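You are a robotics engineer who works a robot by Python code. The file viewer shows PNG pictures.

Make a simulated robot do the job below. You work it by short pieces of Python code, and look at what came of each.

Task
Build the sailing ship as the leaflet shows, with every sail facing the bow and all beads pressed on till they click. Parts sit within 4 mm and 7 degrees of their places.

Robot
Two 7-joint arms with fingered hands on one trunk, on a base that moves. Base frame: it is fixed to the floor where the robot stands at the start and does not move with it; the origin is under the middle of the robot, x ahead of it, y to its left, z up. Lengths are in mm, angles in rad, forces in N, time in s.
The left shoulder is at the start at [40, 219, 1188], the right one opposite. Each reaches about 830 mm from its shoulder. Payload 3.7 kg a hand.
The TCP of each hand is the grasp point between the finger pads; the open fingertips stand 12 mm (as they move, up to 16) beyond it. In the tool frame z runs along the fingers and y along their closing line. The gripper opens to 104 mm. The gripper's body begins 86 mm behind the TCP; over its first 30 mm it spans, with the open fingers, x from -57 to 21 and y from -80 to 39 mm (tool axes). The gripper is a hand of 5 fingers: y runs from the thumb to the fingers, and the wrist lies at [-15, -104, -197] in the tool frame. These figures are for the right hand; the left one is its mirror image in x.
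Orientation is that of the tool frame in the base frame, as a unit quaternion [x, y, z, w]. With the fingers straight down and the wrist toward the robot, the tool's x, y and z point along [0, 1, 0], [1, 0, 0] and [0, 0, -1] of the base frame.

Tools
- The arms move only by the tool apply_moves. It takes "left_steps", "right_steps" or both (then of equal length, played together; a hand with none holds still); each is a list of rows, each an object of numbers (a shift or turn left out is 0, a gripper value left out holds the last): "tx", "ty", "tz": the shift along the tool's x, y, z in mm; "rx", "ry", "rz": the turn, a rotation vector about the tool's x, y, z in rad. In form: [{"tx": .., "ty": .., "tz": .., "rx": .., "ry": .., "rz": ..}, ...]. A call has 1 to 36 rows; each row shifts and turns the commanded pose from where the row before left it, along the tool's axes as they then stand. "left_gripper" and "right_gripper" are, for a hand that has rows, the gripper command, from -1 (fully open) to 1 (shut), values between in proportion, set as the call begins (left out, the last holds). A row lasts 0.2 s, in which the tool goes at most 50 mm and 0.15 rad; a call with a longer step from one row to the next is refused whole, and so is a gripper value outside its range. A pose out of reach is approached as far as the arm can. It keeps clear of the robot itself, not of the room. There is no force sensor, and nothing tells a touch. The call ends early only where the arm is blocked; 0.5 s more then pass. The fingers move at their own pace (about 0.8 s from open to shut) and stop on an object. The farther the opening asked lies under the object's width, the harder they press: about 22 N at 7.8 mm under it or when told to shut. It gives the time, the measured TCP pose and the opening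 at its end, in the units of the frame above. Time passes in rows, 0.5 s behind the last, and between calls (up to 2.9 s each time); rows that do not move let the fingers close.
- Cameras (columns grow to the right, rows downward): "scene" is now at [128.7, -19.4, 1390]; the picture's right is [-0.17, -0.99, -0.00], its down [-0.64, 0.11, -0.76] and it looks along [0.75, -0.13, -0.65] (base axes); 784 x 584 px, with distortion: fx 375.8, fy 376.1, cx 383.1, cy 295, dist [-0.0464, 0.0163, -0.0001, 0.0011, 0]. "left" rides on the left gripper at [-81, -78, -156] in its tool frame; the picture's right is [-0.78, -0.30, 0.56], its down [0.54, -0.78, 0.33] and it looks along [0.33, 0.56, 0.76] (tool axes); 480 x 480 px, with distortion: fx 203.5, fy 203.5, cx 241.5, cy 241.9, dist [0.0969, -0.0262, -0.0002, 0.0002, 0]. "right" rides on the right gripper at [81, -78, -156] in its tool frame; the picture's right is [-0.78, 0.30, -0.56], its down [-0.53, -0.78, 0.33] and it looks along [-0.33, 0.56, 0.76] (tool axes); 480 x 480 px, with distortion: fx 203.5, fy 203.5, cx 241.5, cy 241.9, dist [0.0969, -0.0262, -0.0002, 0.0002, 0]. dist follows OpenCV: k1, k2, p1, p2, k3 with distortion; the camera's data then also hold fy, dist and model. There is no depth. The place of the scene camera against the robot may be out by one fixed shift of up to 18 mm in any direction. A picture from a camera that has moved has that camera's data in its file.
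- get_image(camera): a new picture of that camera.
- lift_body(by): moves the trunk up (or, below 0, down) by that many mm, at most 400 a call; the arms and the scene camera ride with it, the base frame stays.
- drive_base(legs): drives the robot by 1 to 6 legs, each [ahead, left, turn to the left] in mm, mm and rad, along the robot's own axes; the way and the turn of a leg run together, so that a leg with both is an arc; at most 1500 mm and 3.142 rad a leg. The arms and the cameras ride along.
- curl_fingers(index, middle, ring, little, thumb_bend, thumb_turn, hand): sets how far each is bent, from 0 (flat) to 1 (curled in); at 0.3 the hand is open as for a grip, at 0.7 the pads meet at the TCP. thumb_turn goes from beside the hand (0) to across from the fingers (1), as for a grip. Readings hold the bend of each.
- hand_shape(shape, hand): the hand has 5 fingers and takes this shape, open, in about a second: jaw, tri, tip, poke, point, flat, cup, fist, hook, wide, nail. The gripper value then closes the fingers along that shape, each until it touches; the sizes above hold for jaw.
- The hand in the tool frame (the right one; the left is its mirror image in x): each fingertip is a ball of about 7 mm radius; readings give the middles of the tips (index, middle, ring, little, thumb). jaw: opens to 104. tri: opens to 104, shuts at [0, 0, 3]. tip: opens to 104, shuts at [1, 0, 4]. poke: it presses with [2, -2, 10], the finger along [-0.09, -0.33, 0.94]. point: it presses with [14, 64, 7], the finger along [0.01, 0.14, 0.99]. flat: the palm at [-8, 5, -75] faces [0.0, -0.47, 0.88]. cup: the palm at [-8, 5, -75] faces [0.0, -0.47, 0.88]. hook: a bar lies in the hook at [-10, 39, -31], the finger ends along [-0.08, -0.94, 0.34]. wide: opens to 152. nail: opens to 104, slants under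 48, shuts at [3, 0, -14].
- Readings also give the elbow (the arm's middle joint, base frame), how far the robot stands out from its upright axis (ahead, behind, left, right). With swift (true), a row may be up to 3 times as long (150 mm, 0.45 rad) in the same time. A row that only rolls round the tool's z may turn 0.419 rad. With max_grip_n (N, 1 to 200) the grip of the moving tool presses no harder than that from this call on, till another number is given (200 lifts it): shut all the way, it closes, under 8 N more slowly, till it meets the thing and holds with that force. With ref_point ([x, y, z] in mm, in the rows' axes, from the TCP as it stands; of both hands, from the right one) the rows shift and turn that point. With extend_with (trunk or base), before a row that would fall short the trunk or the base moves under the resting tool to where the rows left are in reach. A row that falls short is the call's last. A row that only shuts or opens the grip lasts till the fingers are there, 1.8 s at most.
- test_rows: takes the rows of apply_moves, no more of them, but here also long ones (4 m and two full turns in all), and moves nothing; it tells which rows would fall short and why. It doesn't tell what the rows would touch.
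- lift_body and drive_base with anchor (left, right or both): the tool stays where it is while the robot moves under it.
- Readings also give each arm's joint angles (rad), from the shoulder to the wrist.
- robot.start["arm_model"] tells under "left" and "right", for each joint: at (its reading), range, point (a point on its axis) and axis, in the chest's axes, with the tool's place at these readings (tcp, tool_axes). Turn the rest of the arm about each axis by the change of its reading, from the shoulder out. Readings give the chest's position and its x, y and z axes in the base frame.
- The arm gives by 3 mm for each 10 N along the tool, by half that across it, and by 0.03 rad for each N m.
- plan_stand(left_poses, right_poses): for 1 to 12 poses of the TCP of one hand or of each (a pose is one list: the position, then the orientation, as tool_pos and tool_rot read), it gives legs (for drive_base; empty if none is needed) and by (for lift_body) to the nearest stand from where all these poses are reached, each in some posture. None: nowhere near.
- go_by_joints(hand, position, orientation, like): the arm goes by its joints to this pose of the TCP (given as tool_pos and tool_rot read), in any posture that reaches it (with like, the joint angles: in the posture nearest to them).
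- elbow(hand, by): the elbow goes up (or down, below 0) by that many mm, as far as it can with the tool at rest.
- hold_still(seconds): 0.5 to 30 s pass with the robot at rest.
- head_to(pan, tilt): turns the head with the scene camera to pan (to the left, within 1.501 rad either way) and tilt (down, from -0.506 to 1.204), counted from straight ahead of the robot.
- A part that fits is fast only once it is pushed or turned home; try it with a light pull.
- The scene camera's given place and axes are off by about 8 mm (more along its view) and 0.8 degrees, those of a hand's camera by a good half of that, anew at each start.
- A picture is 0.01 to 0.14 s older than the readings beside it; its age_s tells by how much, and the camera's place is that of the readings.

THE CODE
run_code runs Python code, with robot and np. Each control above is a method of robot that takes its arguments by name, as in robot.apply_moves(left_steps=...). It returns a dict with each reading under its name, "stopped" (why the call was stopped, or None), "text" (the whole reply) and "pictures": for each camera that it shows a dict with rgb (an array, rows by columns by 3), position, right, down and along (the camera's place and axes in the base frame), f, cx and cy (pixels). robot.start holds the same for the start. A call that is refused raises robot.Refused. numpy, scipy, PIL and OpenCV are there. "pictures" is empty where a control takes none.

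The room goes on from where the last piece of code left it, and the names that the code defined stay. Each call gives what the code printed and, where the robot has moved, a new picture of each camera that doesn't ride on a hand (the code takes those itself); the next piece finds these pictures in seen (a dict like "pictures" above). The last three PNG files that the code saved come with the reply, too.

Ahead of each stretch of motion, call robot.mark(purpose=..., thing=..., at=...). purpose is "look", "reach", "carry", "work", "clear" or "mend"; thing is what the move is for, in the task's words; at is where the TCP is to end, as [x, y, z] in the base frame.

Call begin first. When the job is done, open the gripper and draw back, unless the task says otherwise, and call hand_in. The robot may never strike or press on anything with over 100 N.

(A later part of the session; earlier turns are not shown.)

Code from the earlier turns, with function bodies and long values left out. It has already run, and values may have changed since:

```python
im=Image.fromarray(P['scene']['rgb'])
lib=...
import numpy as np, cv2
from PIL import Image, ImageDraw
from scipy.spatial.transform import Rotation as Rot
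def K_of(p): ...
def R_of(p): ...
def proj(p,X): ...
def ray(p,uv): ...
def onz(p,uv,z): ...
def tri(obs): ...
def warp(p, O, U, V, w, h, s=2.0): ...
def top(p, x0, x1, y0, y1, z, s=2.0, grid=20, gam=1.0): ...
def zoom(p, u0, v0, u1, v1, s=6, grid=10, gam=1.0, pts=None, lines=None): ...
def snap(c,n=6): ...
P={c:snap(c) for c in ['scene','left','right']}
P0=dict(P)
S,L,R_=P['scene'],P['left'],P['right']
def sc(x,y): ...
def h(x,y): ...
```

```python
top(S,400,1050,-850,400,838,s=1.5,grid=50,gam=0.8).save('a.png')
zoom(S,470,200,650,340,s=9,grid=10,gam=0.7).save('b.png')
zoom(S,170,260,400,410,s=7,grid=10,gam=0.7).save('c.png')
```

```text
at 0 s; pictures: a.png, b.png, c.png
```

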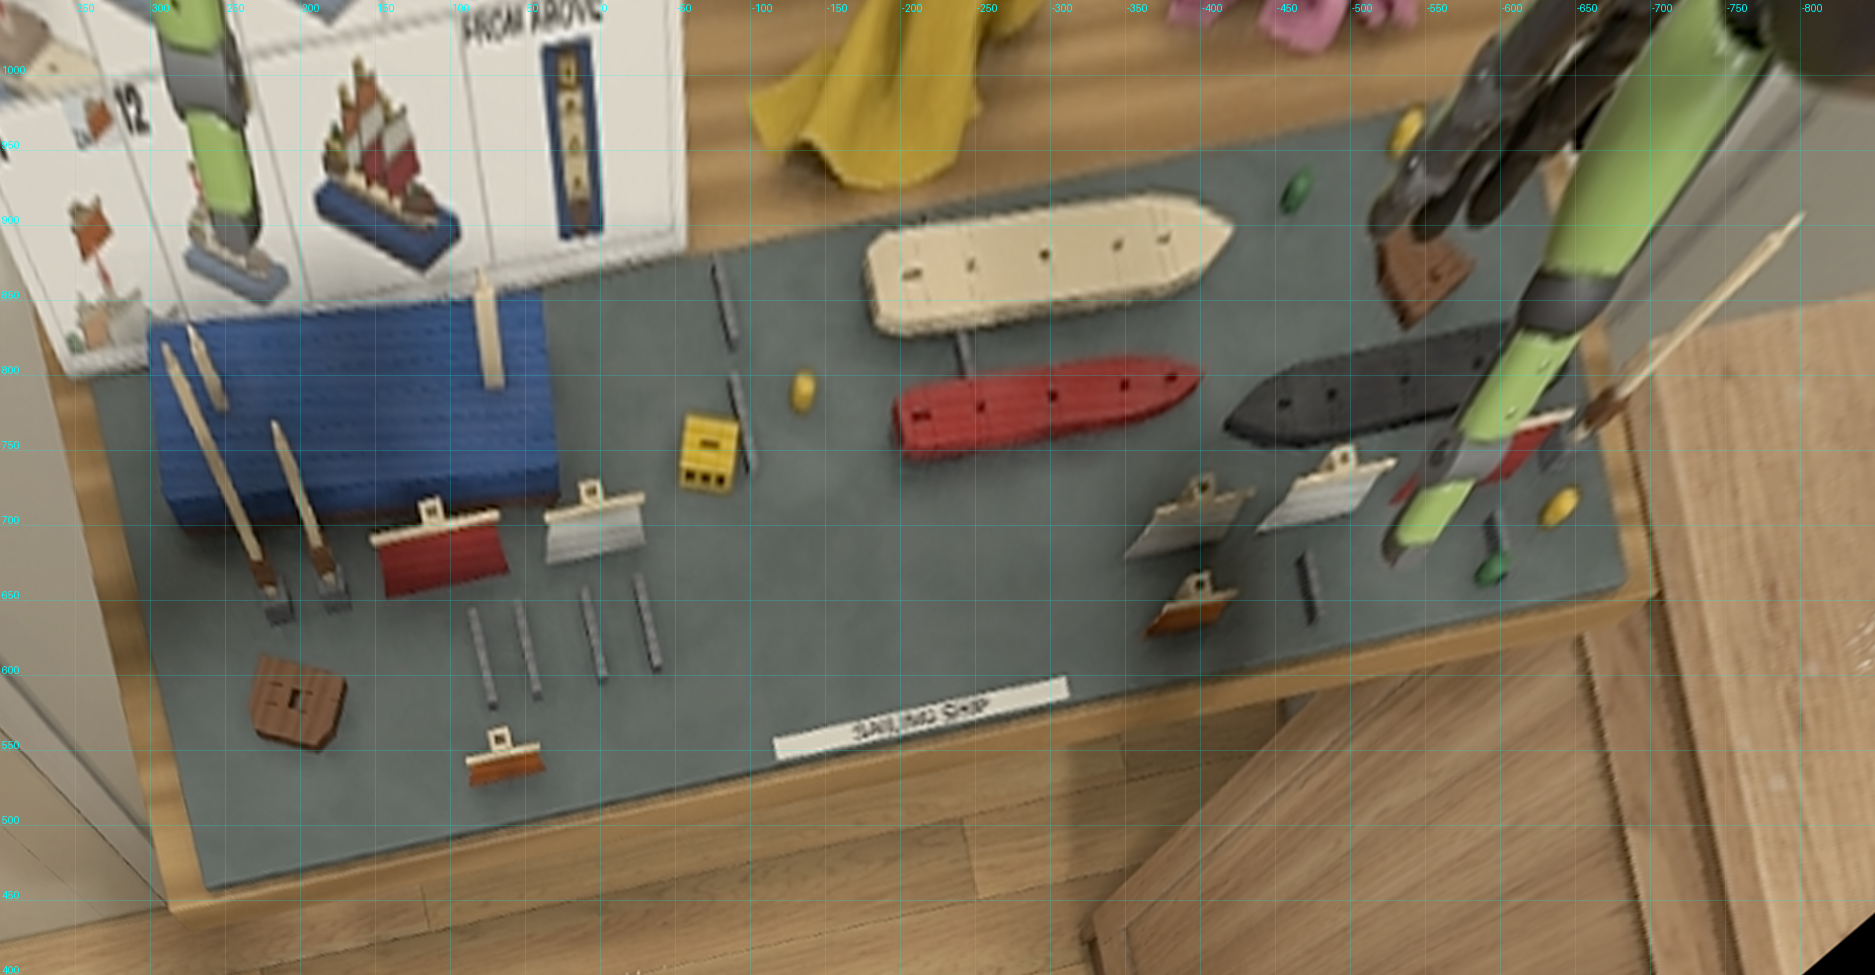

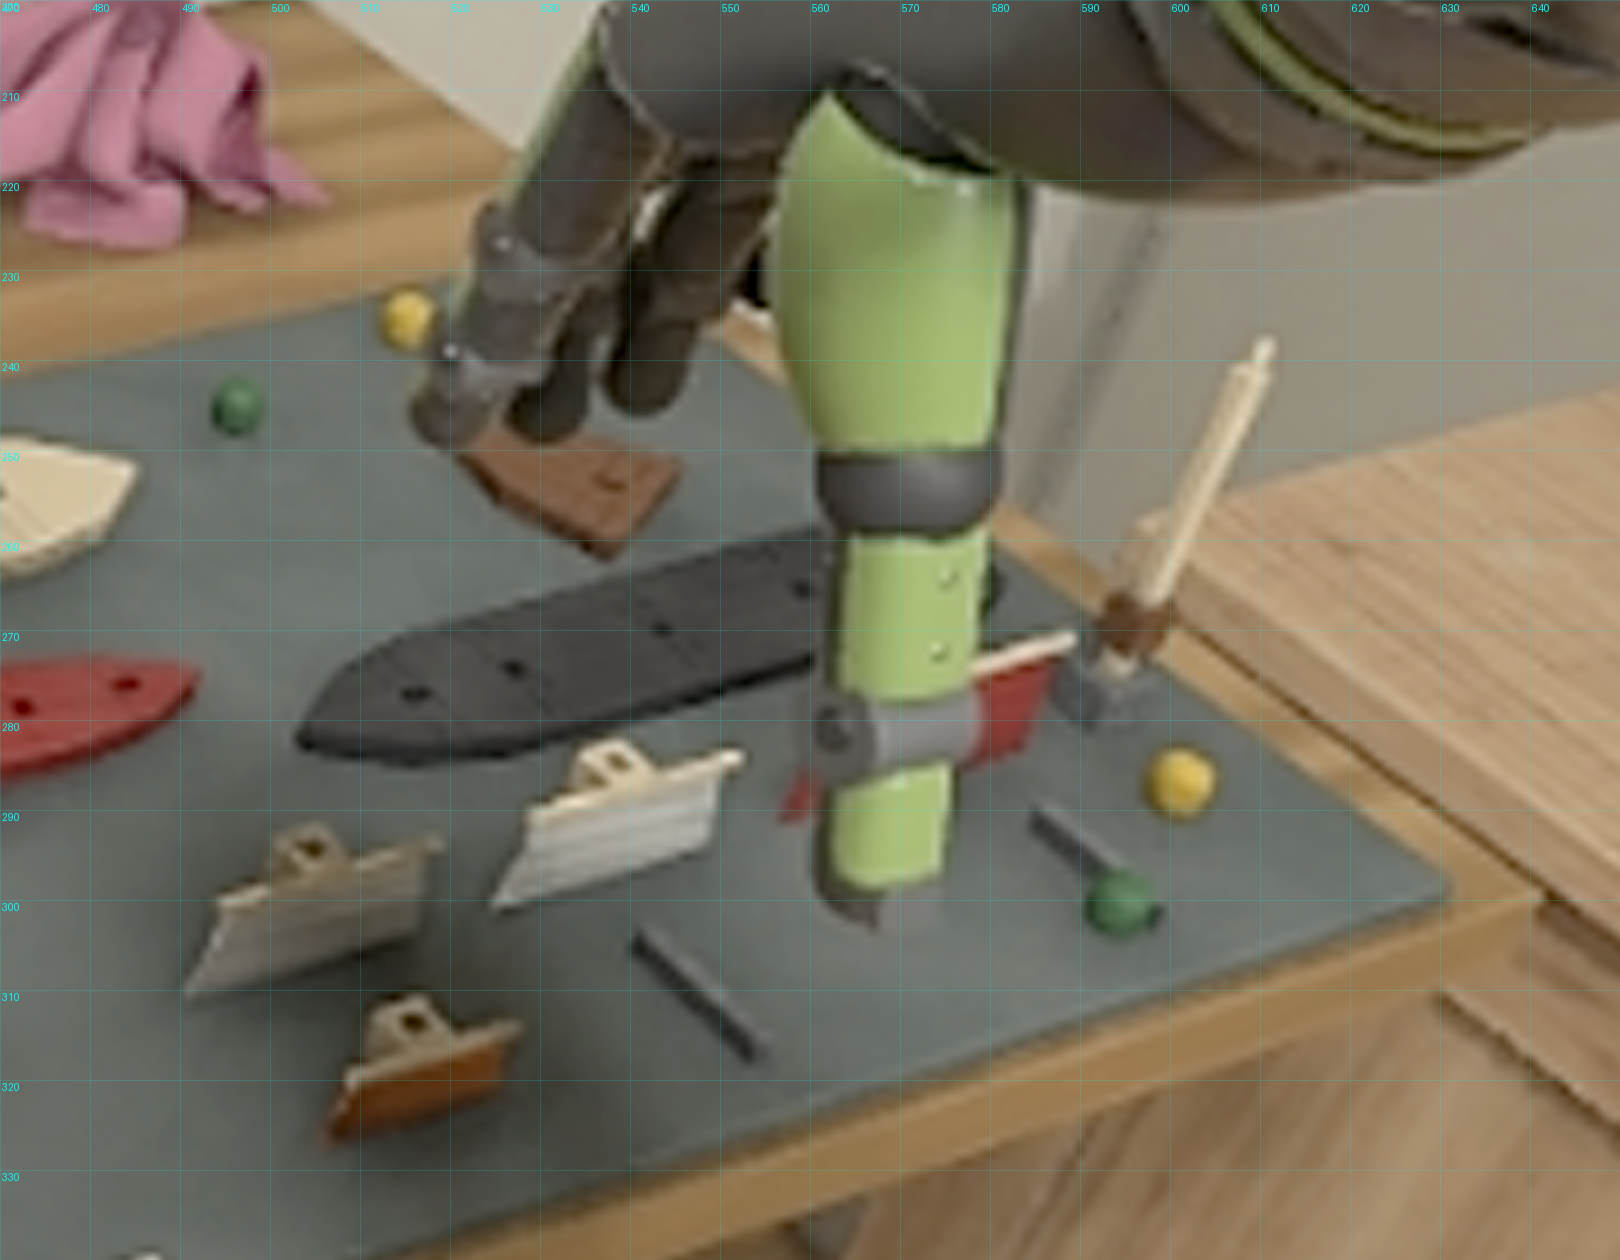

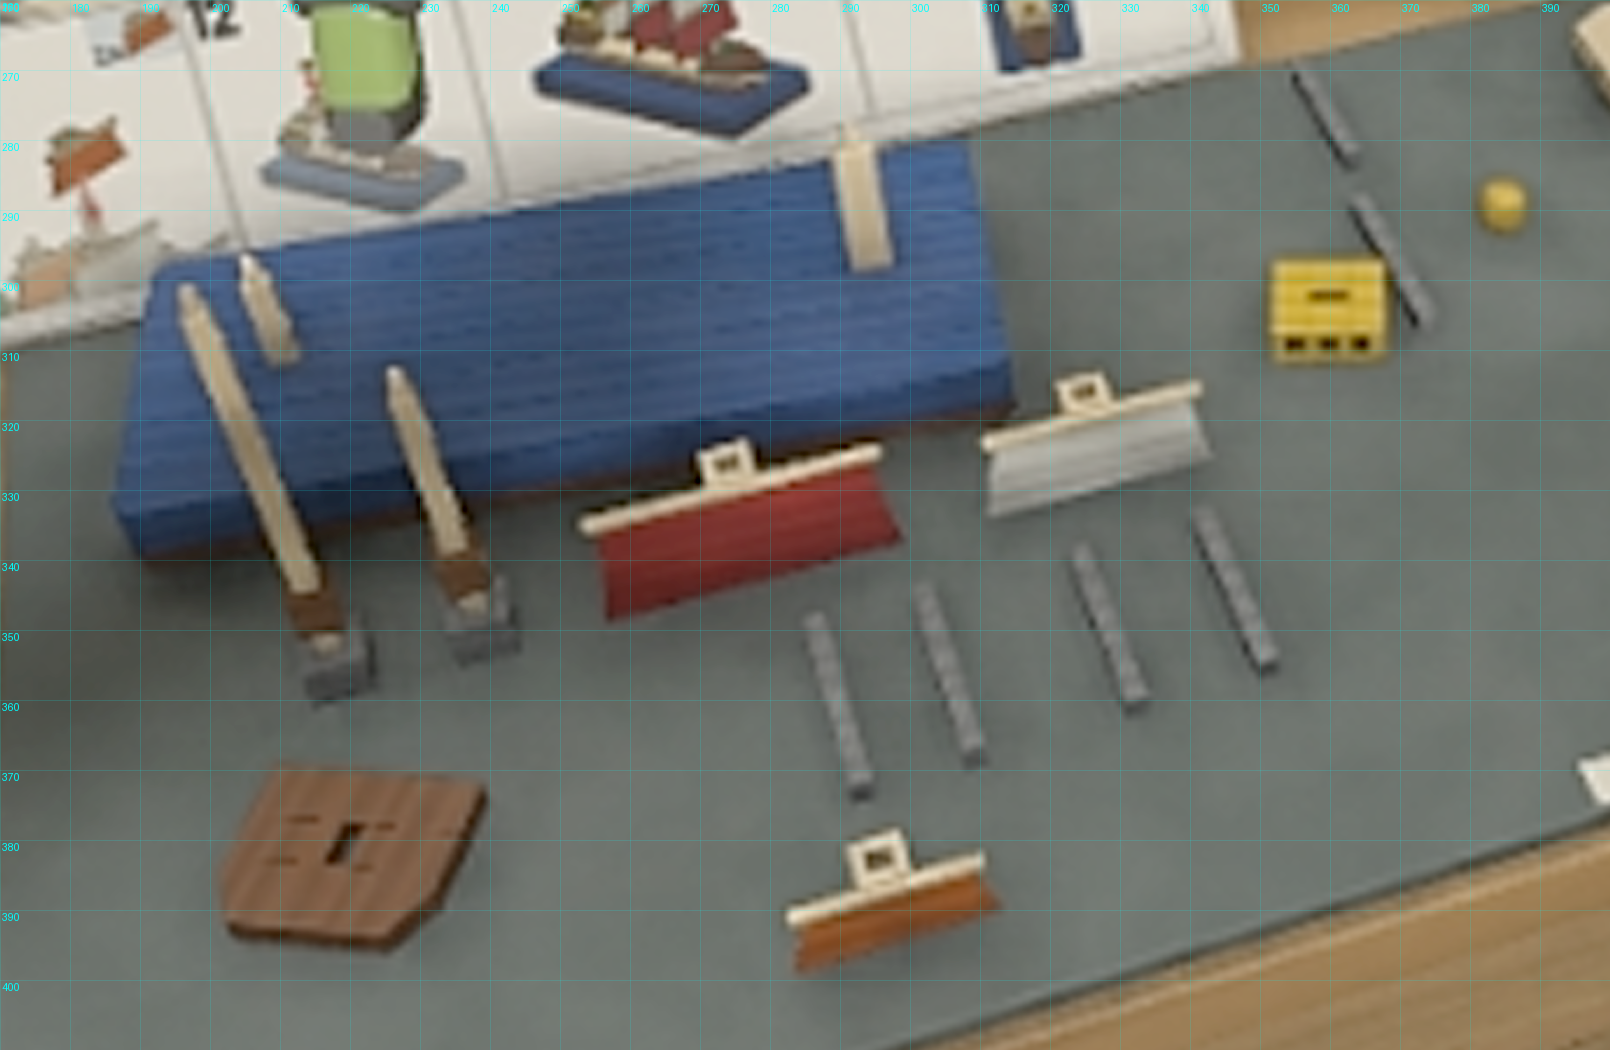

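```python
lib2=r'''
from scipy.optimize import least_squares
AM=robot.start['arm_model']
def rod(a,t):
    K=np.array([[0,-a[2],a[1]],[a[2],0,-a[0]],[-a[1],a[0],0]]); return np.eye(3)+np.sin(t)*K+(1-np.cos(t))*K@K
class Arm:
    def __init__(s,h):
        m=AM[h]; s.q0=np.array(m['at']); s.rng=np.array(m['range']); s.P=np.array(m['point']); s.A=np.array(m['axis']); s.A/=np.linalg.norm(s.A,axis=1)[:,None]
        s.t=np.array(m['tcp']); u,_,vt=np.linalg.svd(np.array(m['tool_axes']).T); s.R=u@vt
    def fk(s,q,jac=False):
        R=np.eye(3); t=np.zeros(3); Ps=[];As=[]
        for i in range(7):
            Ps.append(R@s.P[i]+t); As.append(R@s.A[i])
            Ri=rod(s.A[i],q[i]-s.q0[i]); t=R@(s.P[i]-Ri@s.P[i])+t; R=R@Ri
        p=R@s.t+t; Rt=R@s.R
        if not jac: return p,Rt,np.array(Ps)
        As=np.array(As); Ps=np.array(Ps)
        return p,Rt,np.vstack([np.cross(As,p-Ps).T,200*As.T])
    def ik(s,p,R,q,n=60,cen=0.0):
        q=np.array(q,float); lo,hi=s.rng.T
        for it in range(n):
            pc,Rc,J=s.fk(q,True)
            e=np.r_[p-pc,200*Rot.from_matrix(R@Rc.T).as_rotvec()]
            ne=np.linalg.norm(e)
            if ne<0.2 and (cen==0 or it>n*0.6): break
            e=e*min(1,80/max(ne,1e-9))
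            g=cen*(np.exp(-(q-lo)/0.2)-np.exp(-(hi-q)/0.2))
            act=np.ones(7)
            for k in range(3):
                Jw=J*act; Ji=Jw.T@np.linalg.inv(Jw@Jw.T+100*np.eye(6))
                J0=np.linalg.pinv(Jw,1e-3)
                dq=Ji@e+act*((np.eye(7)-J0@Jw)@(g*act))
                bad=((q+dq<lo)&(dq<0)&(q-lo<1e-3))|((q+dq>hi)&(dq>0)&(hi-q<1e-3))
                if not bad.any(): break
                act[bad]=0
            q=np.clip(q+np.clip(dq,-.4,.4),lo,hi)
        pc,Rc,_=s.fk(q)
        return q,np.linalg.norm(np.r_[p-pc,200*Rot.from_matrix(R@Rc.T).as_rotvec()])
    def margin(s,q): return np.min(np.minimum(q-s.rng[:,0],s.rng[:,1]-q))
ARM={h:Arm(h) for h in ('left','right')}
def Rz(a): a=np.radians(a); return np.array([[np.cos(a),-np.sin(a),0],[np.sin(a),np.cos(a),0],[0,0,1]])
R0=np.array([[0,1,0],[1,0,0],[0,0,-1.]])
def RT(yaw,pitch=0,roll=0):
    # yaw: direction of tool y; pitch>0: fingers point forward (about tool x); roll about tool y
    return Rz(yaw)@R0@Rot.from_rotvec([-np.radians(pitch),0,0]).as_matrix()@Rot.from_rotvec([0,np.radians(roll),0]).as_matrix()
def tochest(st,p,R):
    x,y,hd,z=st; Q=Rz(hd); return Q.T@(np.array(p,float)-[x,y,z]),Q.T@R
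'''
open('lib2.py','w').write(lib2); exec(lib2)
for hnd in ('left','right'):
    a=ARM[hnd]; p,R,Ps=a.fk(np.zeros(7)); print(hnd,np.round(Ps,1),np.round(p,1),np.round(R,2))
    p,R,J=a.fk(np.zeros(7),True); print(np.round(J[3:].T/200,2))
# robot's base front seen in the hand cameras
for z in (100,200,300):
    print(z,onz(L,h(1022,1120),z),onz(L,h(1075,1000),z),onz(L,h(1160,980),z),onz(R_,h(62,1050),z))
print(robot.test_rows(right_steps=[{'tz':50}]))
```

```text
left [[ 3.690e+01  1.519e+02  5.000e-01]
 [ 3.700e+01  2.204e+02  4.000e-01]
 [ 3.720e+01  2.202e+02 -9.480e+01]
 [ 5.780e+01  2.199e+02 -3.168e+02]
 [ 3.800e+01  2.199e+02 -4.105e+02]
 [ 3.860e+01  2.196e+02 -6.096e+02]
 [ 3.870e+01  2.196e+02 -6.646e+02]] [   3.9  204.4 -830. ] [[-0.   0.8 -0.6]
 [ 1.  -0.  -0. ]
 [-0.  -0.6 -0.8]]
[[ 0. -1.  0.]
 [ 1.  0.  0.]
 [-0.  0.  1.]
 [-0. -1.  0.]
 [-0.  0.  1.]
 [ 0. -1.  0.]
 [-0.  0.  1.]]
right [[  36.9 -149.3    0.8]
 [  36.9 -217.9    0.9]
 [  37.2 -218.   -94.3]
 [  57.8 -218.2 -316.2]
 [  38.  -218.3 -410. ]
 [  38.5 -218.6 -609. ]
 [  38.6 -218.7 -664.1]] [   3.7 -203.9 -829.5] [[ 0.   0.8 -0.6]
 [ 1.  -0.  -0. ]
 [-0.  -0.6 -0.8]]
[[ 0. -1.  0.]
 [-1.  0. -0.]
 [ 0. -0. -1.]
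 [-0. -1.  0.]
 [ 0. -0. -1.]
 [-0. -1.  0.]
 [ 0. -0. -1.]]
100 [148.01213057 205.28905185 100.        ] [255.31239969  51.26457531 100.        ] [254.2351947  -57.02872558 100.        ] [ 152.31403584 -229.23637035  100.        ]
200 [174.41786353 188.84314671 200.        ] [272.76002036  47.67761795 200.        ] [271.77274732 -51.574666   200.        ] [ 175.21682738 -229.06831183  200.        ]
300 [200.8235965  172.39724156 300.        ] [290.20764102  44.09066058 300.        ] [289.31029994 -46.12060643 300.        ] [ 198.11961892 -228.9002533   300.        ]
{'stopped': None, 'text': 'every row is in reach\nright fingertips at the last pose, as now bent (base frame): [[551.0, -303.0, 1044.0], [552.0, -320.0, 1043.0], [552.0, -337.0, 1047.0], [550.0, -352.0, 1066.0], [434.0, -309.0, 1045.0]]', 'every row is in reach': '', 'right fingertips at the last pose, as now bent (base frame)': [[551.0, -303.0, 1044.0], [552.0, -320.0, 1043.0], [552.0, -337.0, 1047.0], [550.0, -352.0, 1066.0], [434.0, -309.0, 1045.0]], 'pictures': {}}
at 0 s; pictures: scene
```

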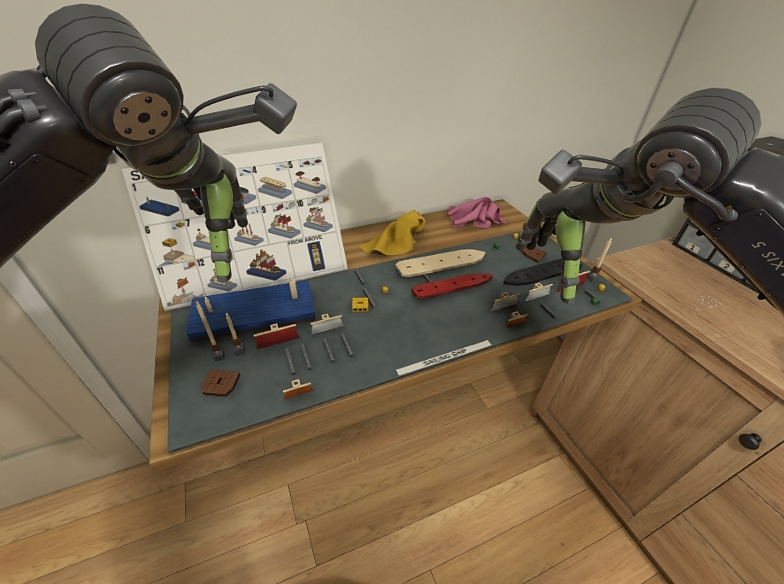

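```python
lib3=r'''
def aik(hand,p,R,n=72):
    # all solutions over the elbow swivel; chest frame. returns q (m,7), elbow (m,3)
    a=ARM[hand]; sg=1 if hand=='left' else -1
    if not hasattr(a,'z'):
        a.z=a.fk(np.zeros(7))
    p0,Rt0,Ps=a.z
    Sh=Ps[1]; wl=Rt0.T@(Ps[5]-p0)
    W=p+R@wl; d=W-Sh; D=np.linalg.norm(d)
    e=Ps[3]-Sh; f=Ps[5]-Ps[3]; e[1]=0; f[1]=0
    le,lf=np.linalg.norm(e),np.linalg.norm(f)
    c=(D*D-le*le-lf*lf)/(2*le*lf)
    if abs(c)>1: return np.zeros((0,7)),np.zeros((0,3))
    q4=np.arccos(c)+np.arctan2(e[0],-e[2])-np.arctan2(f[0],-f[2])
    R4=rod([0,-1,0],q4); w0=e+R4@f
    Ra=Rot.align_vectors([d/D],[w0/np.linalg.norm(w0)])[0]
    Rs=Rot.from_rotvec(np.outer(np.linspace(0,2*np.pi,n,endpoint=False),d/D))*Ra
    E=Rs.as_euler('YXZ'); out=[];el=[]
    Rw=(Rs*Rot.from_matrix(R4)).inv()*Rot.from_matrix(R@Rt0.T)
    Z=Rw.as_euler('ZYZ'); wr=lambda x:(x+np.pi)%(2*np.pi)-np.pi
    for E_ in (E,np.c_[E[:,0]+np.pi,np.pi-E[:,1],E[:,2]+np.pi]):
        for Z_ in (Z,np.c_[Z[:,0]+np.pi,-Z[:,1],Z[:,2]+np.pi]):
            q=wr(np.c_[-E_[:,0],sg*E_[:,1],sg*E_[:,2],np.full(n,q4),sg*Z_[:,0],-Z_[:,1],sg*Z_[:,2]])
            out.append(q); el.append(Sh+Rs.apply(e))
    q=np.vstack(out); el=np.vstack(el)
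    m=np.minimum(q-a.rng[:,0],a.rng[:,1]-q).min(1)
    return q[m>0],el[m>0]
def marg(hand,q):
    a=ARM[hand]; mm=np.minimum(q-a.rng[:,0],a.rng[:,1]-q); mm[...,3]=np.minimum(mm[...,3],q[...,3]-0.3); return mm.min(-1)
def best(hand,st,p,R):
    q,el=aik(hand,*tochest(st,p,R))
    if len(q)==0: return -1,None
    m=marg(hand,q); i=np.argmax(m); return m[i],q[i]
'''
open('lib3.py','w').write(lib3); exec(lib3)
import warnings; warnings.filterwarnings('ignore')
a=ARM['right']; q,el=aik('right',a.t,a.R); print(len(q)); print(np.round(q[np.argmin(np.abs(q-a.q0).sum(1))],2),a.q0, a.fk(q[0])[0],a.t)
for zc in (1187,1230):
  for yaw in (0,90,180,-90):
    print('right arm, chest z',zc,'yaw',yaw,' columns y=400..-700')
    for x in range(700,150,-50):
        print('%4d'%x,' '.join('%3d'%(100*m) if m>0 else '  .' for m in [best('right',(0,0,0,zc),[x,y,846],RT(yaw))[0] for y in range(400,-701,-50)]))
```

```text
18  25  15   3   .   .   .   .   .   1  14  28  44  62  62  68  77
 200   .   .   .   .   0  10  18  25  10   .   .   .   .   .   .   .   8  23  39  55  57  61  70
right arm, chest z 1187 yaw 90  columns y=400..-700
 700   .   .   .   .   .   .   .   .   .   .   .   .   .   .   .   .   .   .   .   .   .   .   .
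 650   .   .   .   .   .   .   .   .   .   .   .   .   .   .   .   .   .   .   .   .   .   .   .
 600   .   .   .   .   .   .   .   .   8  23  28  26  17   .   .   .   .   .   .   .   .   .   .
 550   .   .   .   .   .   5  36  52  66  72  75  74  70  62  49  27   .   .   .   .   .   .   .
 500   .   .   .   .  16  35  51  66  79  91  98  96  93  89  83  71  51  17   .   .   .   .   .
 450   .   .   .   9  29  45  61  75  89  92  90  90  94  96  91  84  76  62  30   .   .   .   .
 400   .   .   .  18  36  51  67  82  75  70  68  69  72  78  87  87  79  70  60  29   .   .   .
 350   .   .   5  23  39  55  70  63  56  51  49  49  53  59  68  79  83  76  66  54  13   .   .
 300   .   .   7  24  40  56  57  47  39  33  31  32  35  42  51  63  75  70  67  57  44   .   .
 250   .   .   7  23  39  54  43  32  23  17  15  16  20  27  37  49  63  80  83  74  47  20   .
 200   .   .   5  21  36  45  31  19  10   3   0   1   6  14  24  37  52  69  75  77  65  36   .
right arm, chest z 1187 yaw 180  columns y=400..-700
 700   .   .   .   .   .   .   .   .   .   .   .   .   .   .   .   .   .   .   .   .   .   .   .
 650   .   .   .   .   .   .   .   .   .   .   .   .   .   .   .   .   .   .   .   .   .   .   .
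 600   .   .   .   .   .   .   .   .   .   .   .   .   .   .   .   .   .   .   .   .   .   .   .
 550   .   .   .   .   .   .   .   .   .   .   .   .   .   .   .   .   .   .   .   .   .   .   .
 500   .   .   .   .   .   .   .   .   .   .  20  28  28  26  27  25   0   .   .   .   .   .   .
 450   .   .   .   .   .   .   .   6  30  40  41  41  38  37  34  33  33  37  21   .   .   .   .
 400   .   .   .   .   .   .  11  31  44  50  48  48  45  42  39  38  33  36  49  42   .   .   .
 350   .   .   .   .   .   3  24  40  53  57  54  54  49  48  41  40  34  34  42  55  50   4   .
 300   .   .   .   .   .  12  30  45  59  62  59  57  53  49  46  40  37  32  41  52  61  52   .
 250   .   .   .   .   .  17  33  49  61  63  55  49  45  45  46  40  37  30  41  50  62  64  44
 200   .   .   .   .   1  18  34  49  59  47  38  32  28  28  30  36  33  47  57  58  62  70  65
right arm, chest z 1187 yaw -90  columns y=400..-700
 700   .   .   .   .   .   .   .   .   .   .   .   .   .   .   .   .   .   .   .   .   .   .   .
 650   .   .   .   .   .   .   .   .   .   .   .   .   .   .   .   .   .   .   .   .   .   .   .
 600   .   .   .   .   .   .   .   .   .   .   0  32  43  46  49  52  55  46  30   .   .   .   .
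 550   .   .   .   .   .   .   .   .   .  24  36  38  40  42  44  47  51  56  62  60  38   .   .
 500   .   .   .   .   .   .   .   .  18  30  36  37  38  40  41  44  47  51  57  64  72  53  14
 450   .   .   .   .   .   .   .   9  22  35  36  37  37  37  38  40  44  48  54  61  69  78  59
 400   .   .   .   .   .   .   .  13  25  36  36  36  35  35  36  38  40  44  50  59  67  76  85
 350   .   .   .   .   .   .   1  14  25  37  36  35  33  32  33  32  32  38  46  54  68  76  86
 300   .   .   .   .   .   .   1  13  23  35  36  34  30  24  21  22  25  31  40  52  66  82  91
 250   .   .   .   .   .   .   .  10  22  31  37  26  16  10   6   6  10  17  27  39  54  70  79
 200   .   .   .   .   .   .   .   7  17  28  27  14   4   .   .   .   .   5  16  29  44  61  70
right arm, chest z 1230 yaw 0  columns y=400..-700
 700   .   .   .   .   .   .   .   .   .   0  24  33  36  34  26   5   .   .   .   .   .   .   .
 650   .   .   .   .   .   .   .  22  42  57  70  77  79  77  72  64  50  28   .   .   .   .   .
 600   .   .   .   .   .   .  22  40  55  70  83  94 105 107 103  95  85  70  49  11   .   .   .
 550   .   .   .   .   .  14  33  49  64  78  91  90  89  90  94 100 110  98  81  58  21   .   .
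 500   .   .   .   .   3  22  39  55  70  77  74  70  68  69  73  80  89 101 104  85  59  16   .
 450   .   .   .   .   8  26  42  57  65  63  56  51  50  51  55  62  71  83  98 105  83  52   .
 400   .   .   .   .  11  27  42  52  56  47  40  35  33  35  39  46  56  68  82  95 100  73  35
 350   .   .   .   .  11  27  37  46  44  33  25  20  19  20  25  32  42  55  70  87  87  89  56
 300   .   .   .   .  10  22  29  36  33  22  13   8   6   7  13  21  31  45  60  77  81  87  70
 250   .   .   .   .   7  17  25  33  25  13   4   .   .   .   3  12  23  37  52  69  72  78  79
 200   .   .   .   .   6  17  27  34  19   7   .   .   .   .   .   6  18  32  48  63  66  72  82
right arm, chest z 1230 yaw 90  columns y=400..-700
 700   .   .   .   .   .   .   .   .   .   .   .   .   .   .   .   .   .   .   .   .   .   .   .
 650   .   .   .   .   .   .   .   .   .   .   .   .   .   .   .   .   .   .   .   .   .   .   .
 600   .   .   .   .   .   .   .   .   .   .   4   1   .   .   .   .   .   .   .   .   .   .   .
 550   .   .   .   .   .   .  22  43  55  62  65  64  59  50  35   3   .   .   .   .   .   .   .
 500   .   .   .   .   8  31  48  62  76  88  97  97  93  86  76  61  38   .   .   .   .   .   .
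 450   .   .   .   4  26  43  58  72  86  98  98  98 102 101  95  88  74  51   8   .   .   .   .
 400   .   .   .  16  34  50  65  79  83  78  76  76  80  86  94  93  83  74  55   6   .   .   .
 350   .   .   3  21  38  54  69  71  64  59  57  57  61  67  75  87  89  81  71  50   .   .   .
 300   .   .   6  24  40  55  65  55  47  42  40  40  44  50  59  71  85  85  76  65  34   .   .
 250   .   .   7  24  40  55  51  40  32  27  24  25  29  35  45  57  71  88  88  70  56   .   .
 200   .   .   7  23  38  53  39  28  19  13  11  11  16  23  33  45  60  77  84  83  48  28   .
right arm, chest z 1230 yaw 180  columns y=400..-700
 700   .   .   .   .   .   .   .   .   .   .   .   .   .   .   .   .   .   .   .   .   .   .   .
 650   .   .   .   .   .   .   .   .   .   .   .   .   .   .   .   .   .   .   .   .   .   .   .
 600   .   .   .   .   .   .   .   .   .   .   .   .   .   .   .   .   .   .   .   .   .   .   .
 550   .   .   .   .   .   .   .   .   .   .   .   .   .   .   .   .   .   .   .   .   .   .   .
 500   .   .   .   .   .   .   .   .   .   .   .  15  23  24  18   .   .   .   .   .   .   .   .
 450   .   .   .   .   .   .   .   .  25  40  42  42  42  39  39  36  37  33   .   .   .   .   .
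 400   .   .   .   .   .   .   3  27  42  52  51  48  49  44  44  41  38  39  48  28   .   .   .
 350   .   .   .   .   .   .  20  38  52  58  57  54  53  50  46  46  40  40  45  55  39   .   .
 300   .   .   .   .   .  10  28  44  57  64  60  60  54  53  50  46  46  40  41  52  59  39   .
 250   .   .   .   .   .  15  32  47  61  65  63  57  53  53  52  49  44  44  39  51  62  62  29
 200   .   .   .   .   0  17  34  49  62  55  46  40  37  36  39  44  48  42  40  50  61  66  56
right arm, chest z 1230 yaw -90  columns y=400..-700
 700   .   .   .   .   .   .   .   .   .   .   .   .   .   .   .   .   .   .   .   .   .   .   .
 650   .   .   .   .   .   .   .   .   .   .   .   .   .   .   .   .   .   .   .   .   .   .   .
 600   .   .   .   .   .   .   .   .   .   .   .  12  33  43  47  47  42  31   9   .   .   .   .
 550   .   .   .   .   .   .   .   .   .  19  34  44  46  48  50  53  58  63  64  48  20   .   .
 500   .   .   .   .   .   .   .   .  16  30  40  42  43  45  47  49  53  58  64  71  66  40   .
 450   .   .   .   .   .   .   .   8  22  33  40  40  41  42  43  46  49  54  61  68  76  74  47
 400   .   .   .   .   .   .   .  12  25  35  39  38  38  39  40  42  45  51  58  66  74  84  75
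 350   .   .   .   .   .   .   0  14  26  35  38  37  36  35  35  36  38  45  53  66  74  84  96
 300   .   .   .   .   .   .   1  13  25  34  37  35  33  32  30  30  34  40  49  60  60  67  79
 250   .   .   .   .   .   .   0  12  22  31  36  32  25  19  16  16  20  26  36  47  61  78  88
 200   .   .   .   .   .   .   .   8  17  29  33  24  14   7   4   4   8  15  25  37  52  68  77
at 0 s; pictures: none, as the robot has not moved
```

```python
nrm=np.array([0.978,0.206])
tasks=[('red',['right','left'],[765,-300,848],[188]),('tan',['right','left'],[865,-295,850],[188]),
('black',['right'],[785,-530,846],[15]),('fc',['right'],[870,-545,846],[-48]),('yfar',['right'],[950,-535,846],[-30,0]),
('mast',['right'],[745,-635,880],[12,-78]),('sailr',['right'],[720,-570,870],[102]),('gnear',['right'],[665,-590,846],[0,-40,40]),
('ship',['right'],[752,148,930],[4]),('bow',['right'],[745,240,930],[4]),('fore',['right'],[748,195,1020],[4]),
('qd',['left'],[578,200,846],[-104]),('Lstern',['left'],[760,60,900],[4]),('Lsail',['left'],[545,65,860],[102]),('Lmast',['left'],[640,215,900],[12,-78])]
res=[]
for u in (240,280,320):
  for v in range(-400,-50,50):
    for hd in (0,12,24,36,48):
        x=u*0.978-v*0.206; y=u*0.206+v*0.978
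        ms=[max(best(hh,(x,y,hd,1200),p,RT(yw))[0] for hh in hs for yw in yws) for n,hs,p,yws in tasks]
        res.append((u,v,hd,round(x),round(y),ms))
for u in (240,280,320):
    rr=sorted([r for r in res if r[0]==u],key=lambda r:-np.sum(np.minimum(r[5],0.25)))
    for r in rr[:5]: print(r[:5],{t[0]:round(m,2) for t,m in zip(tasks,r[5]) if m<0.3})
print(onz(L,(479,479),840),onz(L,(479,400),840),onz(L,(400,479),840),onz(R_,(0,479),840))
```

```text
(240, -250, 48, 286, -195) {'Lsail': np.float64(0.26)}
(240, -200, 36, 276, -146) {'bow': np.float64(0.29), 'Lsail': np.float64(0.3)}
(240, -150, 36, 266, -97) {'Lsail': np.float64(0.18)}
(240, -150, 24, 266, -97) {'tan': np.float64(0.24), 'bow': np.float64(0.17)}
(240, -200, 48, 276, -146) {'Lstern': np.float64(0.22), 'Lsail': np.float64(0.17)}
(280, -250, 48, 325, -187) {'Lsail': np.float64(0.29)}
(280, -200, 36, 315, -138) {}
(280, -300, 48, 336, -236) {'bow': np.float64(0.2)}
(280, -150, 24, 305, -89) {'bow': np.float64(0.2)}
(280, -100, 24, 294, -40) {'Lsail': np.float64(0.19)}
(320, -250, 48, 364, -179) {}
(320, -200, 36, 354, -130) {}
(320, -300, 48, 375, -227) {'black': np.float64(0.27), 'fc': np.float64(0.29), 'bow': np.float64(0.22)}
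(320, -150, 24, 344, -81) {'bow': np.float64(0.21), 'Lsail': np.float64(0.29)}
(320, -100, 24, 334, -32) {'Lsail': np.float64(0.19)}
[304.16945452  27.89647955 840.        ] [372.80996638 -25.20031686 840.        ] [316.47407    114.42061861 840.        ] [ 271.36964286 -241.25325466  840.        ]
at 0 s; pictures: none, as the robot has not moved
```

```python
LOG=[]   # all pictures with their readings, for calibration
ST=dict(robot.start)
def keep(r):
    global ST
    ST={**ST,**{k:v for k,v in r.items() if k not in('pictures','text')}}
    return r
def look(cams=('scene','left','right'),n=4,tag=''):
    out={}
    for c in cams:
        p=snap(c,n); p['cam']=c; p['st']={k:v for k,v in ST.items() if k not in('pictures','text','arm_model')}; p['tag']=tag; p['id']=len(LOG); LOG.append(p); out[c]=p
    return out
for c in P0:
    p=P0[c]; p['cam']=c; p['st']={k:v for k,v in ST.items() if k not in('pictures','text','arm_model')}; p['tag']='start'; p['id']=len(LOG); LOG.append(p)
print('wall',onz(S,sc(700,330),838),onz(S,sc(1180,240),838))
robot.mark(purpose='look',thing='the room between the robot and the table',at=ST['right_tool_pos'])
r=keep(robot.head_to(pan=-0.169,tilt=1.15)); print(r['text'])
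V=look(('scene',),tag='headdown'); print({k:v for k,v in V['scene'].items() if k not in('rgb','st')})
```

```text
wall [1073.37003399  -63.33276551  838.        ] [1177.26182216 -594.17871424  838.        ]
time: 1.3
left_tool_pos: [540.3, 88.9, 1141.6]
left_tool_rot: [0.707, 0.707, 0.0, 0.0]
left_width: 103.8
left_shape: jaw
left_bend: [0.3, 0.3, 0.3, 0.3, 0.3, 0.97]
left_fingertips: [[-6.0, 58.1, 2.9], [10.5, 59.1, 3.3], [27.5, 59.9, 0.6], [42.8, 57.3, -19.4], [0.5, -58.8, 1.7]]
left_joint angles: [1.546, 0.442, -1.03, 1.684, 0.983, -1.812, 1.002]
left_elbow: [332.3, 339.8, 1192.0]
right_tool_pos: [494.5, -309.0, 1096.8]
right_tool_rot: [0.707, 0.707, 0.0, -0.001]
right_width: 103.6
right_shape: jaw
right_bend: [0.3, 0.3, 0.3, 0.3, 0.3, 0.97]
right_fingertips: [[6.6, 57.6, 2.9], [-10.9, 59.5, 4.2], [-27.2, 58.9, 0.3], [-42.6, 57.5, -19.1], [-0.6, -58.9, 2.6]]
right_joint angles: [1.197, 1.061, -0.717, 1.941, -2.005, 1.634, -2.477]
right_elbow: [199.2, -492.1, 1143.3]
trunk travel left (down, up): [-425.0, 46.0]
robot x, y, heading: [3.1, -0.7, 0.002]
stands out: [617.0, 326.0, 413.0, 569.0]
chest position: [3.1, -2.2, 1186.9]
chest axes: [[1.0, 0.0, -0.0026], [0.0, 1.0, 0.0011], [0.0026, -0.0011, 1.0]]
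head pan, tilt: [-0.169, 1.148]
{'position': array([  93.8,  -13.5, 1349.5]), 'right': array([-1.677e-01, -9.858e-01, -6.000e-04]), 'down': array([-0.9005,  0.1534, -0.4069]), 'along': array([ 0.4012, -0.0677, -0.9135]), 'f': 375.8, 'cx': 383.1, 'cy': 295.0, 'fy': 376.1, 'dist': array([-0.0464,  0.0163, -0.0001,  0.0011,  0.    ]), 'model': 'radial', 'age_s': 0.024, 'cam': 'scene', 'tag': 'headdown', 'id': 3}
at 1 s; pictures: scene
```

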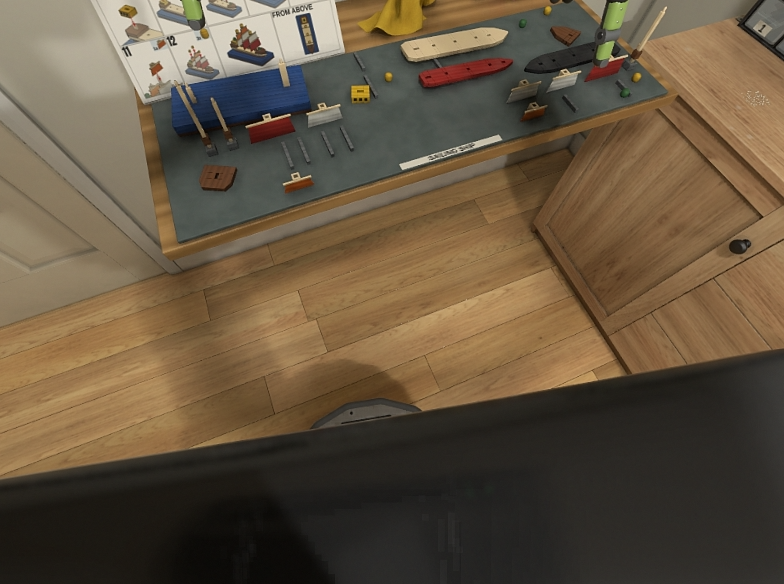

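```python
lib4=r'''
from scipy.spatial.transform import Slerp
def pose(h,st=None):
    st=st or ST
    return np.array(st[h+'_tool_pos'],float),Rot.from_quat(st[h+'_tool_rot']).as_matrix()
def yaw_of(R): return np.degrees(np.arctan2(R[1,1],R[0,1]))
def dense(p0,R0_,wps,blend=25):
    # polyline with rounded corners -> dense list of poses
    ps=[p0]+[np.array(w[0],float) for w in wps]; Rs=[R0_]+[w[1] for w in wps]
    P=[];Q=[]
    for i in range(len(ps)-1):
        rv=Rot.from_matrix(Rs[i+1]@Rs[i].T).as_rotvec()
        n=max(2,int(max(np.linalg.norm(ps[i+1]-ps[i]),np.linalg.norm(rv)*300)/1.0))
        t=np.arange(n)/n
        P.append(ps[i]+t[:,None]*(ps[i+1]-ps[i])); Q.append((Rot.from_rotvec(t[:,None]*rv)*Rot.from_matrix(Rs[i])).as_quat())
    P.append(ps[-1][None]); Q.append(Rot.from_matrix(Rs[-1]).as_quat()[None])
    P=np.vstack(P);Q=np.vstack(Q)
    for i in range(1,len(Q)):
        if Q[i]@Q[i-1]<0: Q[i]=-Q[i]
    if blend and len(wps)>1:
        P2=P.copy();Q2=Q.copy();N=len(P)
        for i in range(N):
            k=min(blend,i,N-1-i); P2[i]=P[i-k:i+k+1].mean(0); Q2[i]=Q[i-k:i+k+1].mean(0)
        P,Q=P2,Q2
    return P,Rot.from_quat(Q)
def mkrows(p0,R0_,wps,v=40,w=0.135,blend=25,n=None,v0=0.45,v1=0.3):
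    P,Q=dense(p0,R0_,wps,blend)
    ds=np.maximum(np.linalg.norm(np.diff(P,axis=0),axis=1)/v,(Q[1:]*Q[:-1].inv()).magnitude()/w)+1e-9
    s=np.r_[0,np.cumsum(ds)]; T=s[-1]
    def prof(n):
        i=np.arange(n); return np.minimum(1,np.minimum(v0+0.35*i,v1+0.3*(n-1-i)))
    if n is None:
        n=1
        while prof(n).sum()<T: n+=1
    t=np.r_[0,np.cumsum(prof(n))]; t=t/t[-1]*T; t[-1]=T
    Pp=np.c_[[np.interp(t,s,P[:,k]) for k in range(3)]].T; Qq=Slerp(s,Q)(np.clip(t,0,T)).as_matrix()
    rows=[]
    for i in range(n):
        d=Qq[i].T@(Pp[i+1]-Pp[i]); rv=Rot.from_matrix(Qq[i].T@Qq[i+1]).as_rotvec()
        rows.append(dict(zip(('tx','ty','tz','rx','ry','rz'),map(float,np.r_[d,rv]))))
    return rows
def show(h=None):
    for hh in ([h] if h else ['left','right']):
        p,R=pose(hh); print(hh,np.round(p,1),'yaw %.1f'%yaw_of(R),'z-axis',np.round(R[:,2],3),'w',ST[hh+'_width'],'q',np.round(ST[hh+'_joint angles'],2),'elbow',ST[hh+'_elbow'])
    print('t',ST['time'],'stopped',ST['stopped'],'chest',ST['chest position'])
def test(h,wps,**k):
    rows=mkrows(*pose(h),wps,**k); t=robot.test_rows(**{h+'_steps':rows[:36]})['text']; print(len(rows),'rows:',t); return rows
def go(h,wps,grip=None,maxn=None,check=True,start=None,pad=0,**k):
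    rows=mkrows(*(start or pose(h)),wps,**k)+[{'tz':0.0}]*pad
    kw={}
    if grip is not None: kw[h+'_gripper']=float(grip)
    if maxn is not None: kw['max_grip_n']=maxn
    for i in range(0,len(rows),36):
        if check:
            t=robot.test_rows(**{h+'_steps':rows[i:i+36]})['text']
            if not t.startswith('every row is in reach'): print('NOT MOVED:',t); raise RuntimeError('reach')
        r=keep(robot.apply_moves(**{h+'_steps':rows[i:i+36]},**kw))
        if r['stopped']: print('STOPPED',r['stopped']); break
    show(h); return r
def gval(w,full=104): return float(np.clip(1-2*w/full,-1,1))
'''
open('lib4.py','w').write(lib4); exec(lib4)
wl=[([400,340,1060],RT(-25))]; wr=[([340,-400,1030],RT(-40))]
rl=test('left',wl); rr=test('right',wr)
print(robot.plan_stand(right_poses=[[765,-300,848,*Rot.from_matrix(RT(188)).as_quat()],[865,-295,848,*Rot.from_matrix(RT(188)).as_quat()],[950,-535,848,*Rot.from_matrix(RT(-20)).as_quat()],[745,240,930,*Rot.from_matrix(RT(4)).as_quat()],[748,195,1020,*Rot.from_matrix(RT(4)).as_quat()]])['text'])
V['scene'].keys()
zoom(V['scene'],490,0,690,130,s=8,gam=0.7).save('a.png'); zoom(V['scene'],90,0,350,120,s=6,grid=0).save('b.png')
```

```text
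10 rows: every row is in reach
left fingertips at the last pose, as now bent (base frame): [[449.0, 312.0, 1057.0], [458.0, 327.0, 1056.0], [466.0, 342.0, 1060.0], [469.0, 357.0, 1079.0], [346.0, 367.0, 1058.0]]
8 rows: every row is in reach
right fingertips at the last pose, as now bent (base frame): [[387.0, -433.0, 1028.0], [377.0, -446.0, 1027.0], [366.0, -459.0, 1031.0], [355.0, -470.0, 1050.0], [294.0, -362.0, 1028.0]]
legs: [[450.0, 0.0, 0.0], [0.0, 0.0, 0.262]]
by: 0.0
at 1 s; pictures: scene, a.png, b.png
```

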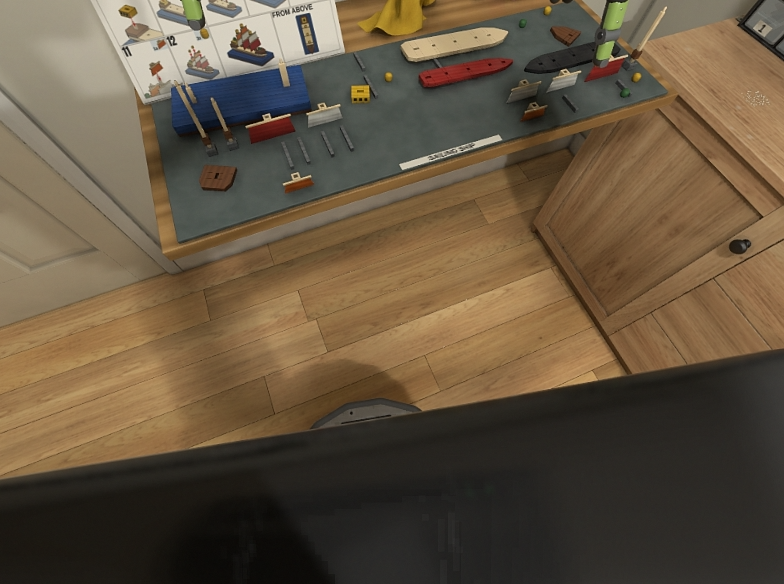

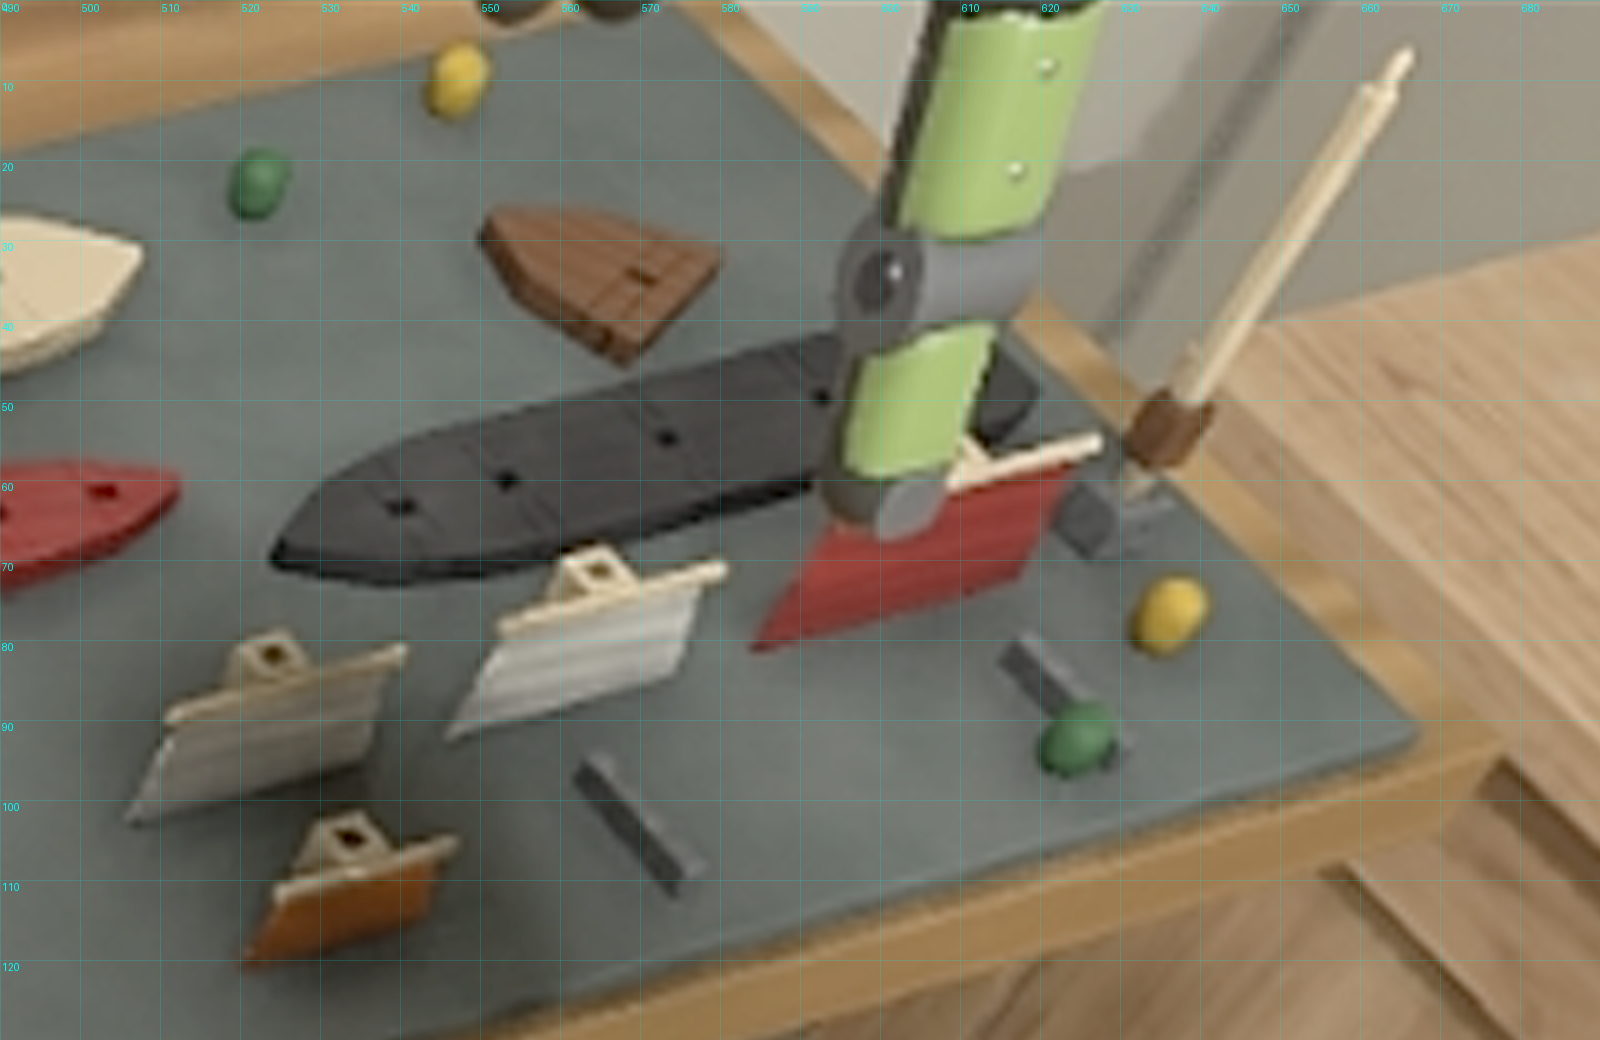

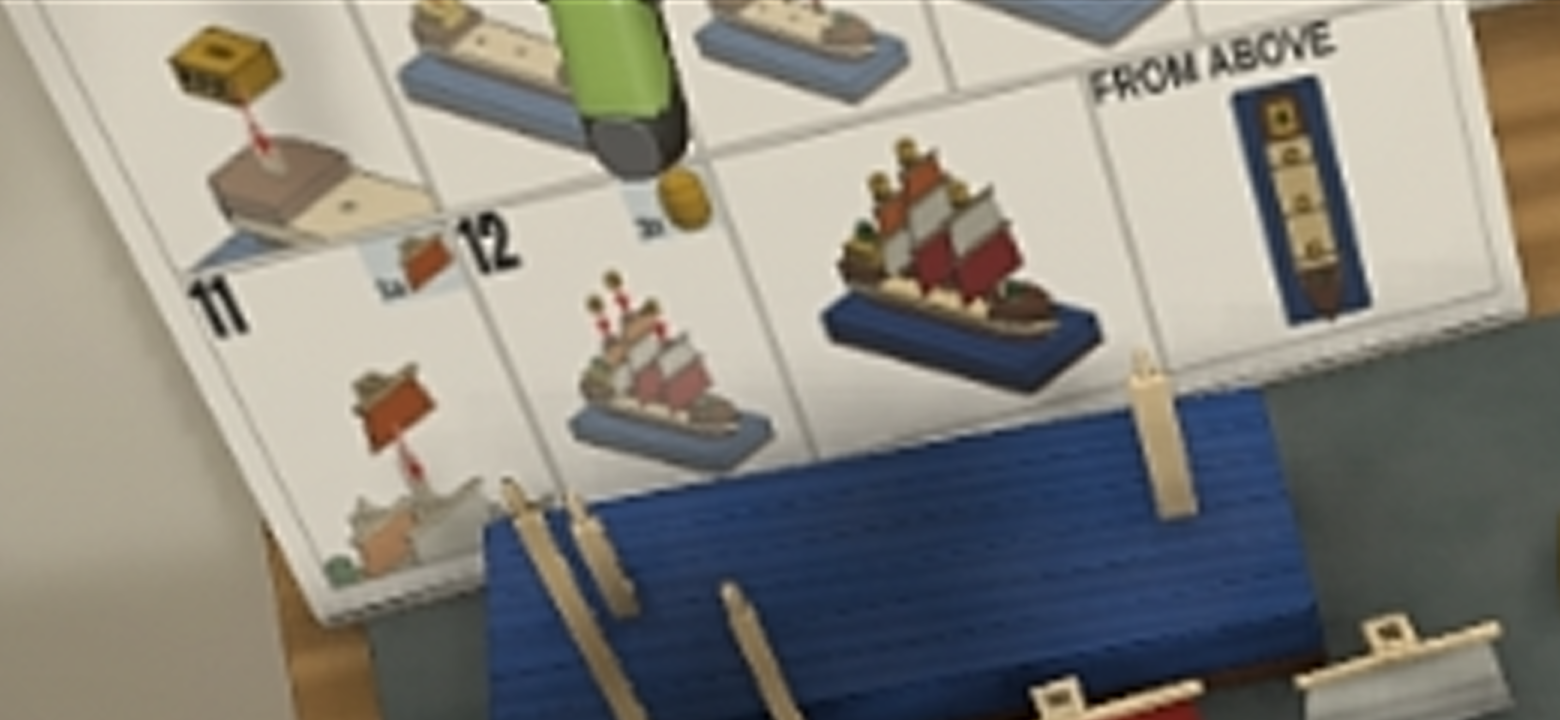

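```python
robot.mark(purpose='reach',thing='red hull plate',at=[798,-280,1030])
rl=mkrows(*pose('left'),wl); rr=mkrows(*pose('right'),wr,n=len(rl))
r=keep(robot.apply_moves(left_steps=rl,right_steps=rr)); show()
V1=look(tag='predrive')
th=np.radians(33); Vm=np.array([[np.sin(th)/th,-(1-np.cos(th))/th],[(1-np.cos(th))/th,np.sin(th)/th]])
al=np.linalg.solve(Vm,[292,-128]); print(al)
r=keep(robot.drive_base(legs=[[float(al[0]),float(al[1]),float(th)]])); print(r['text'])
r=keep(robot.head_to(pan=-0.35,tilt=0.85))
V2=look(tag='stand'); show()
Image.fromarray(np.hstack([V2['left']['rgb'],V2['right']['rgb']])).resize((1600,800),Image.LANCZOS).save('a.png')
```

```text
left [ 401.2  341.8 1059.2] yaw -24.9 z-axis [-0.002  0.003 -1.   ] w 103.8 q [ 0.96  1.56 -0.71  2.13  1.61 -1.15  0.15] elbow [60.6, 535.1, 1191.2]
right [ 338.3 -399.7 1029. ] yaw -39.9 z-axis [ 0.003  0.004 -1.   ] w 103.6 q [ 0.88  1.71 -0.76  2.45 -2.06  1.52 -1.66] elbow [24.1, -533.4, 1220.8]
t 3.9 stopped None chest [-0.4, 0.1, 1188.5]
[ 247.02160491 -208.53180828]
time: 6.5
left_tool_pos: [441.1, 381.1, 1059.0]
left_tool_rot: [0.654, 0.756, 0.0, -0.001]
left_width: 103.8
left_shape: jaw
left_bend: [0.3, 0.3, 0.3, 0.3, 0.3, 0.97]
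left_fingertips: [[-6.0, 58.1, 2.9], [10.5, 59.1, 3.3], [27.5, 59.9, 0.6], [42.8, 57.3, -19.4], [0.5, -58.8, 1.7]]
left_joint angles: [0.963, 1.56, -0.705, 2.124, 1.607, -1.157, 0.154]
left_elbow: [48.9, 359.1, 1191.9]
right_tool_pos: [794.6, -273.0, 1028.8]
right_tool_rot: [0.748, 0.664, 0.001, -0.001]
right_width: 103.6
right_shape: jaw
right_bend: [0.3, 0.3, 0.3, 0.3, 0.3, 0.97]
right_fingertips: [[6.6, 57.6, 2.9], [-10.9, 59.5, 4.2], [-27.2, 58.9, 0.3], [-42.6, 57.5, -19.1], [-0.6, -58.9, 2.6]]
right_joint angles: [0.885, 1.714, -0.757, 2.447, -2.056, 1.518, -1.66]
right_elbow: [604.4, -555.6, 1219.7]
trunk travel left (down, up): [-425.0, 46.0]
robot x, y, heading: [291.4, -124.4, 0.578]
stands out: [481.0, 327.0, 601.0, 606.0]
chest position: [291.2, -121.6, 1186.9]
chest axes: [[0.8384, 0.545, -0.001], [-0.545, 0.8384, 0.0004], [0.0011, 0.0002, 1.0]]
head pan, tilt: [-0.169, 1.148]
left [ 440.7  381.3 1060.1] yaw 8.3 z-axis [-0.002  0.001 -1.   ] w 103.8 q [ 0.96  1.56 -0.71  2.13  1.61 -1.16  0.15] elbow [50.7, 359.2, 1189.3]
right [ 793.6 -272.8 1028.7] yaw -6.8 z-axis [ 0.     0.003 -1.   ] w 103.6 q [ 0.88  1.71 -0.76  2.45 -2.06  1.52 -1.66] elbow [604.4, -555.6, 1219.7]
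t 7.7 stopped None chest [291.3, -121.7, 1186.8]
at 8 s; pictures: scene, a.png
```

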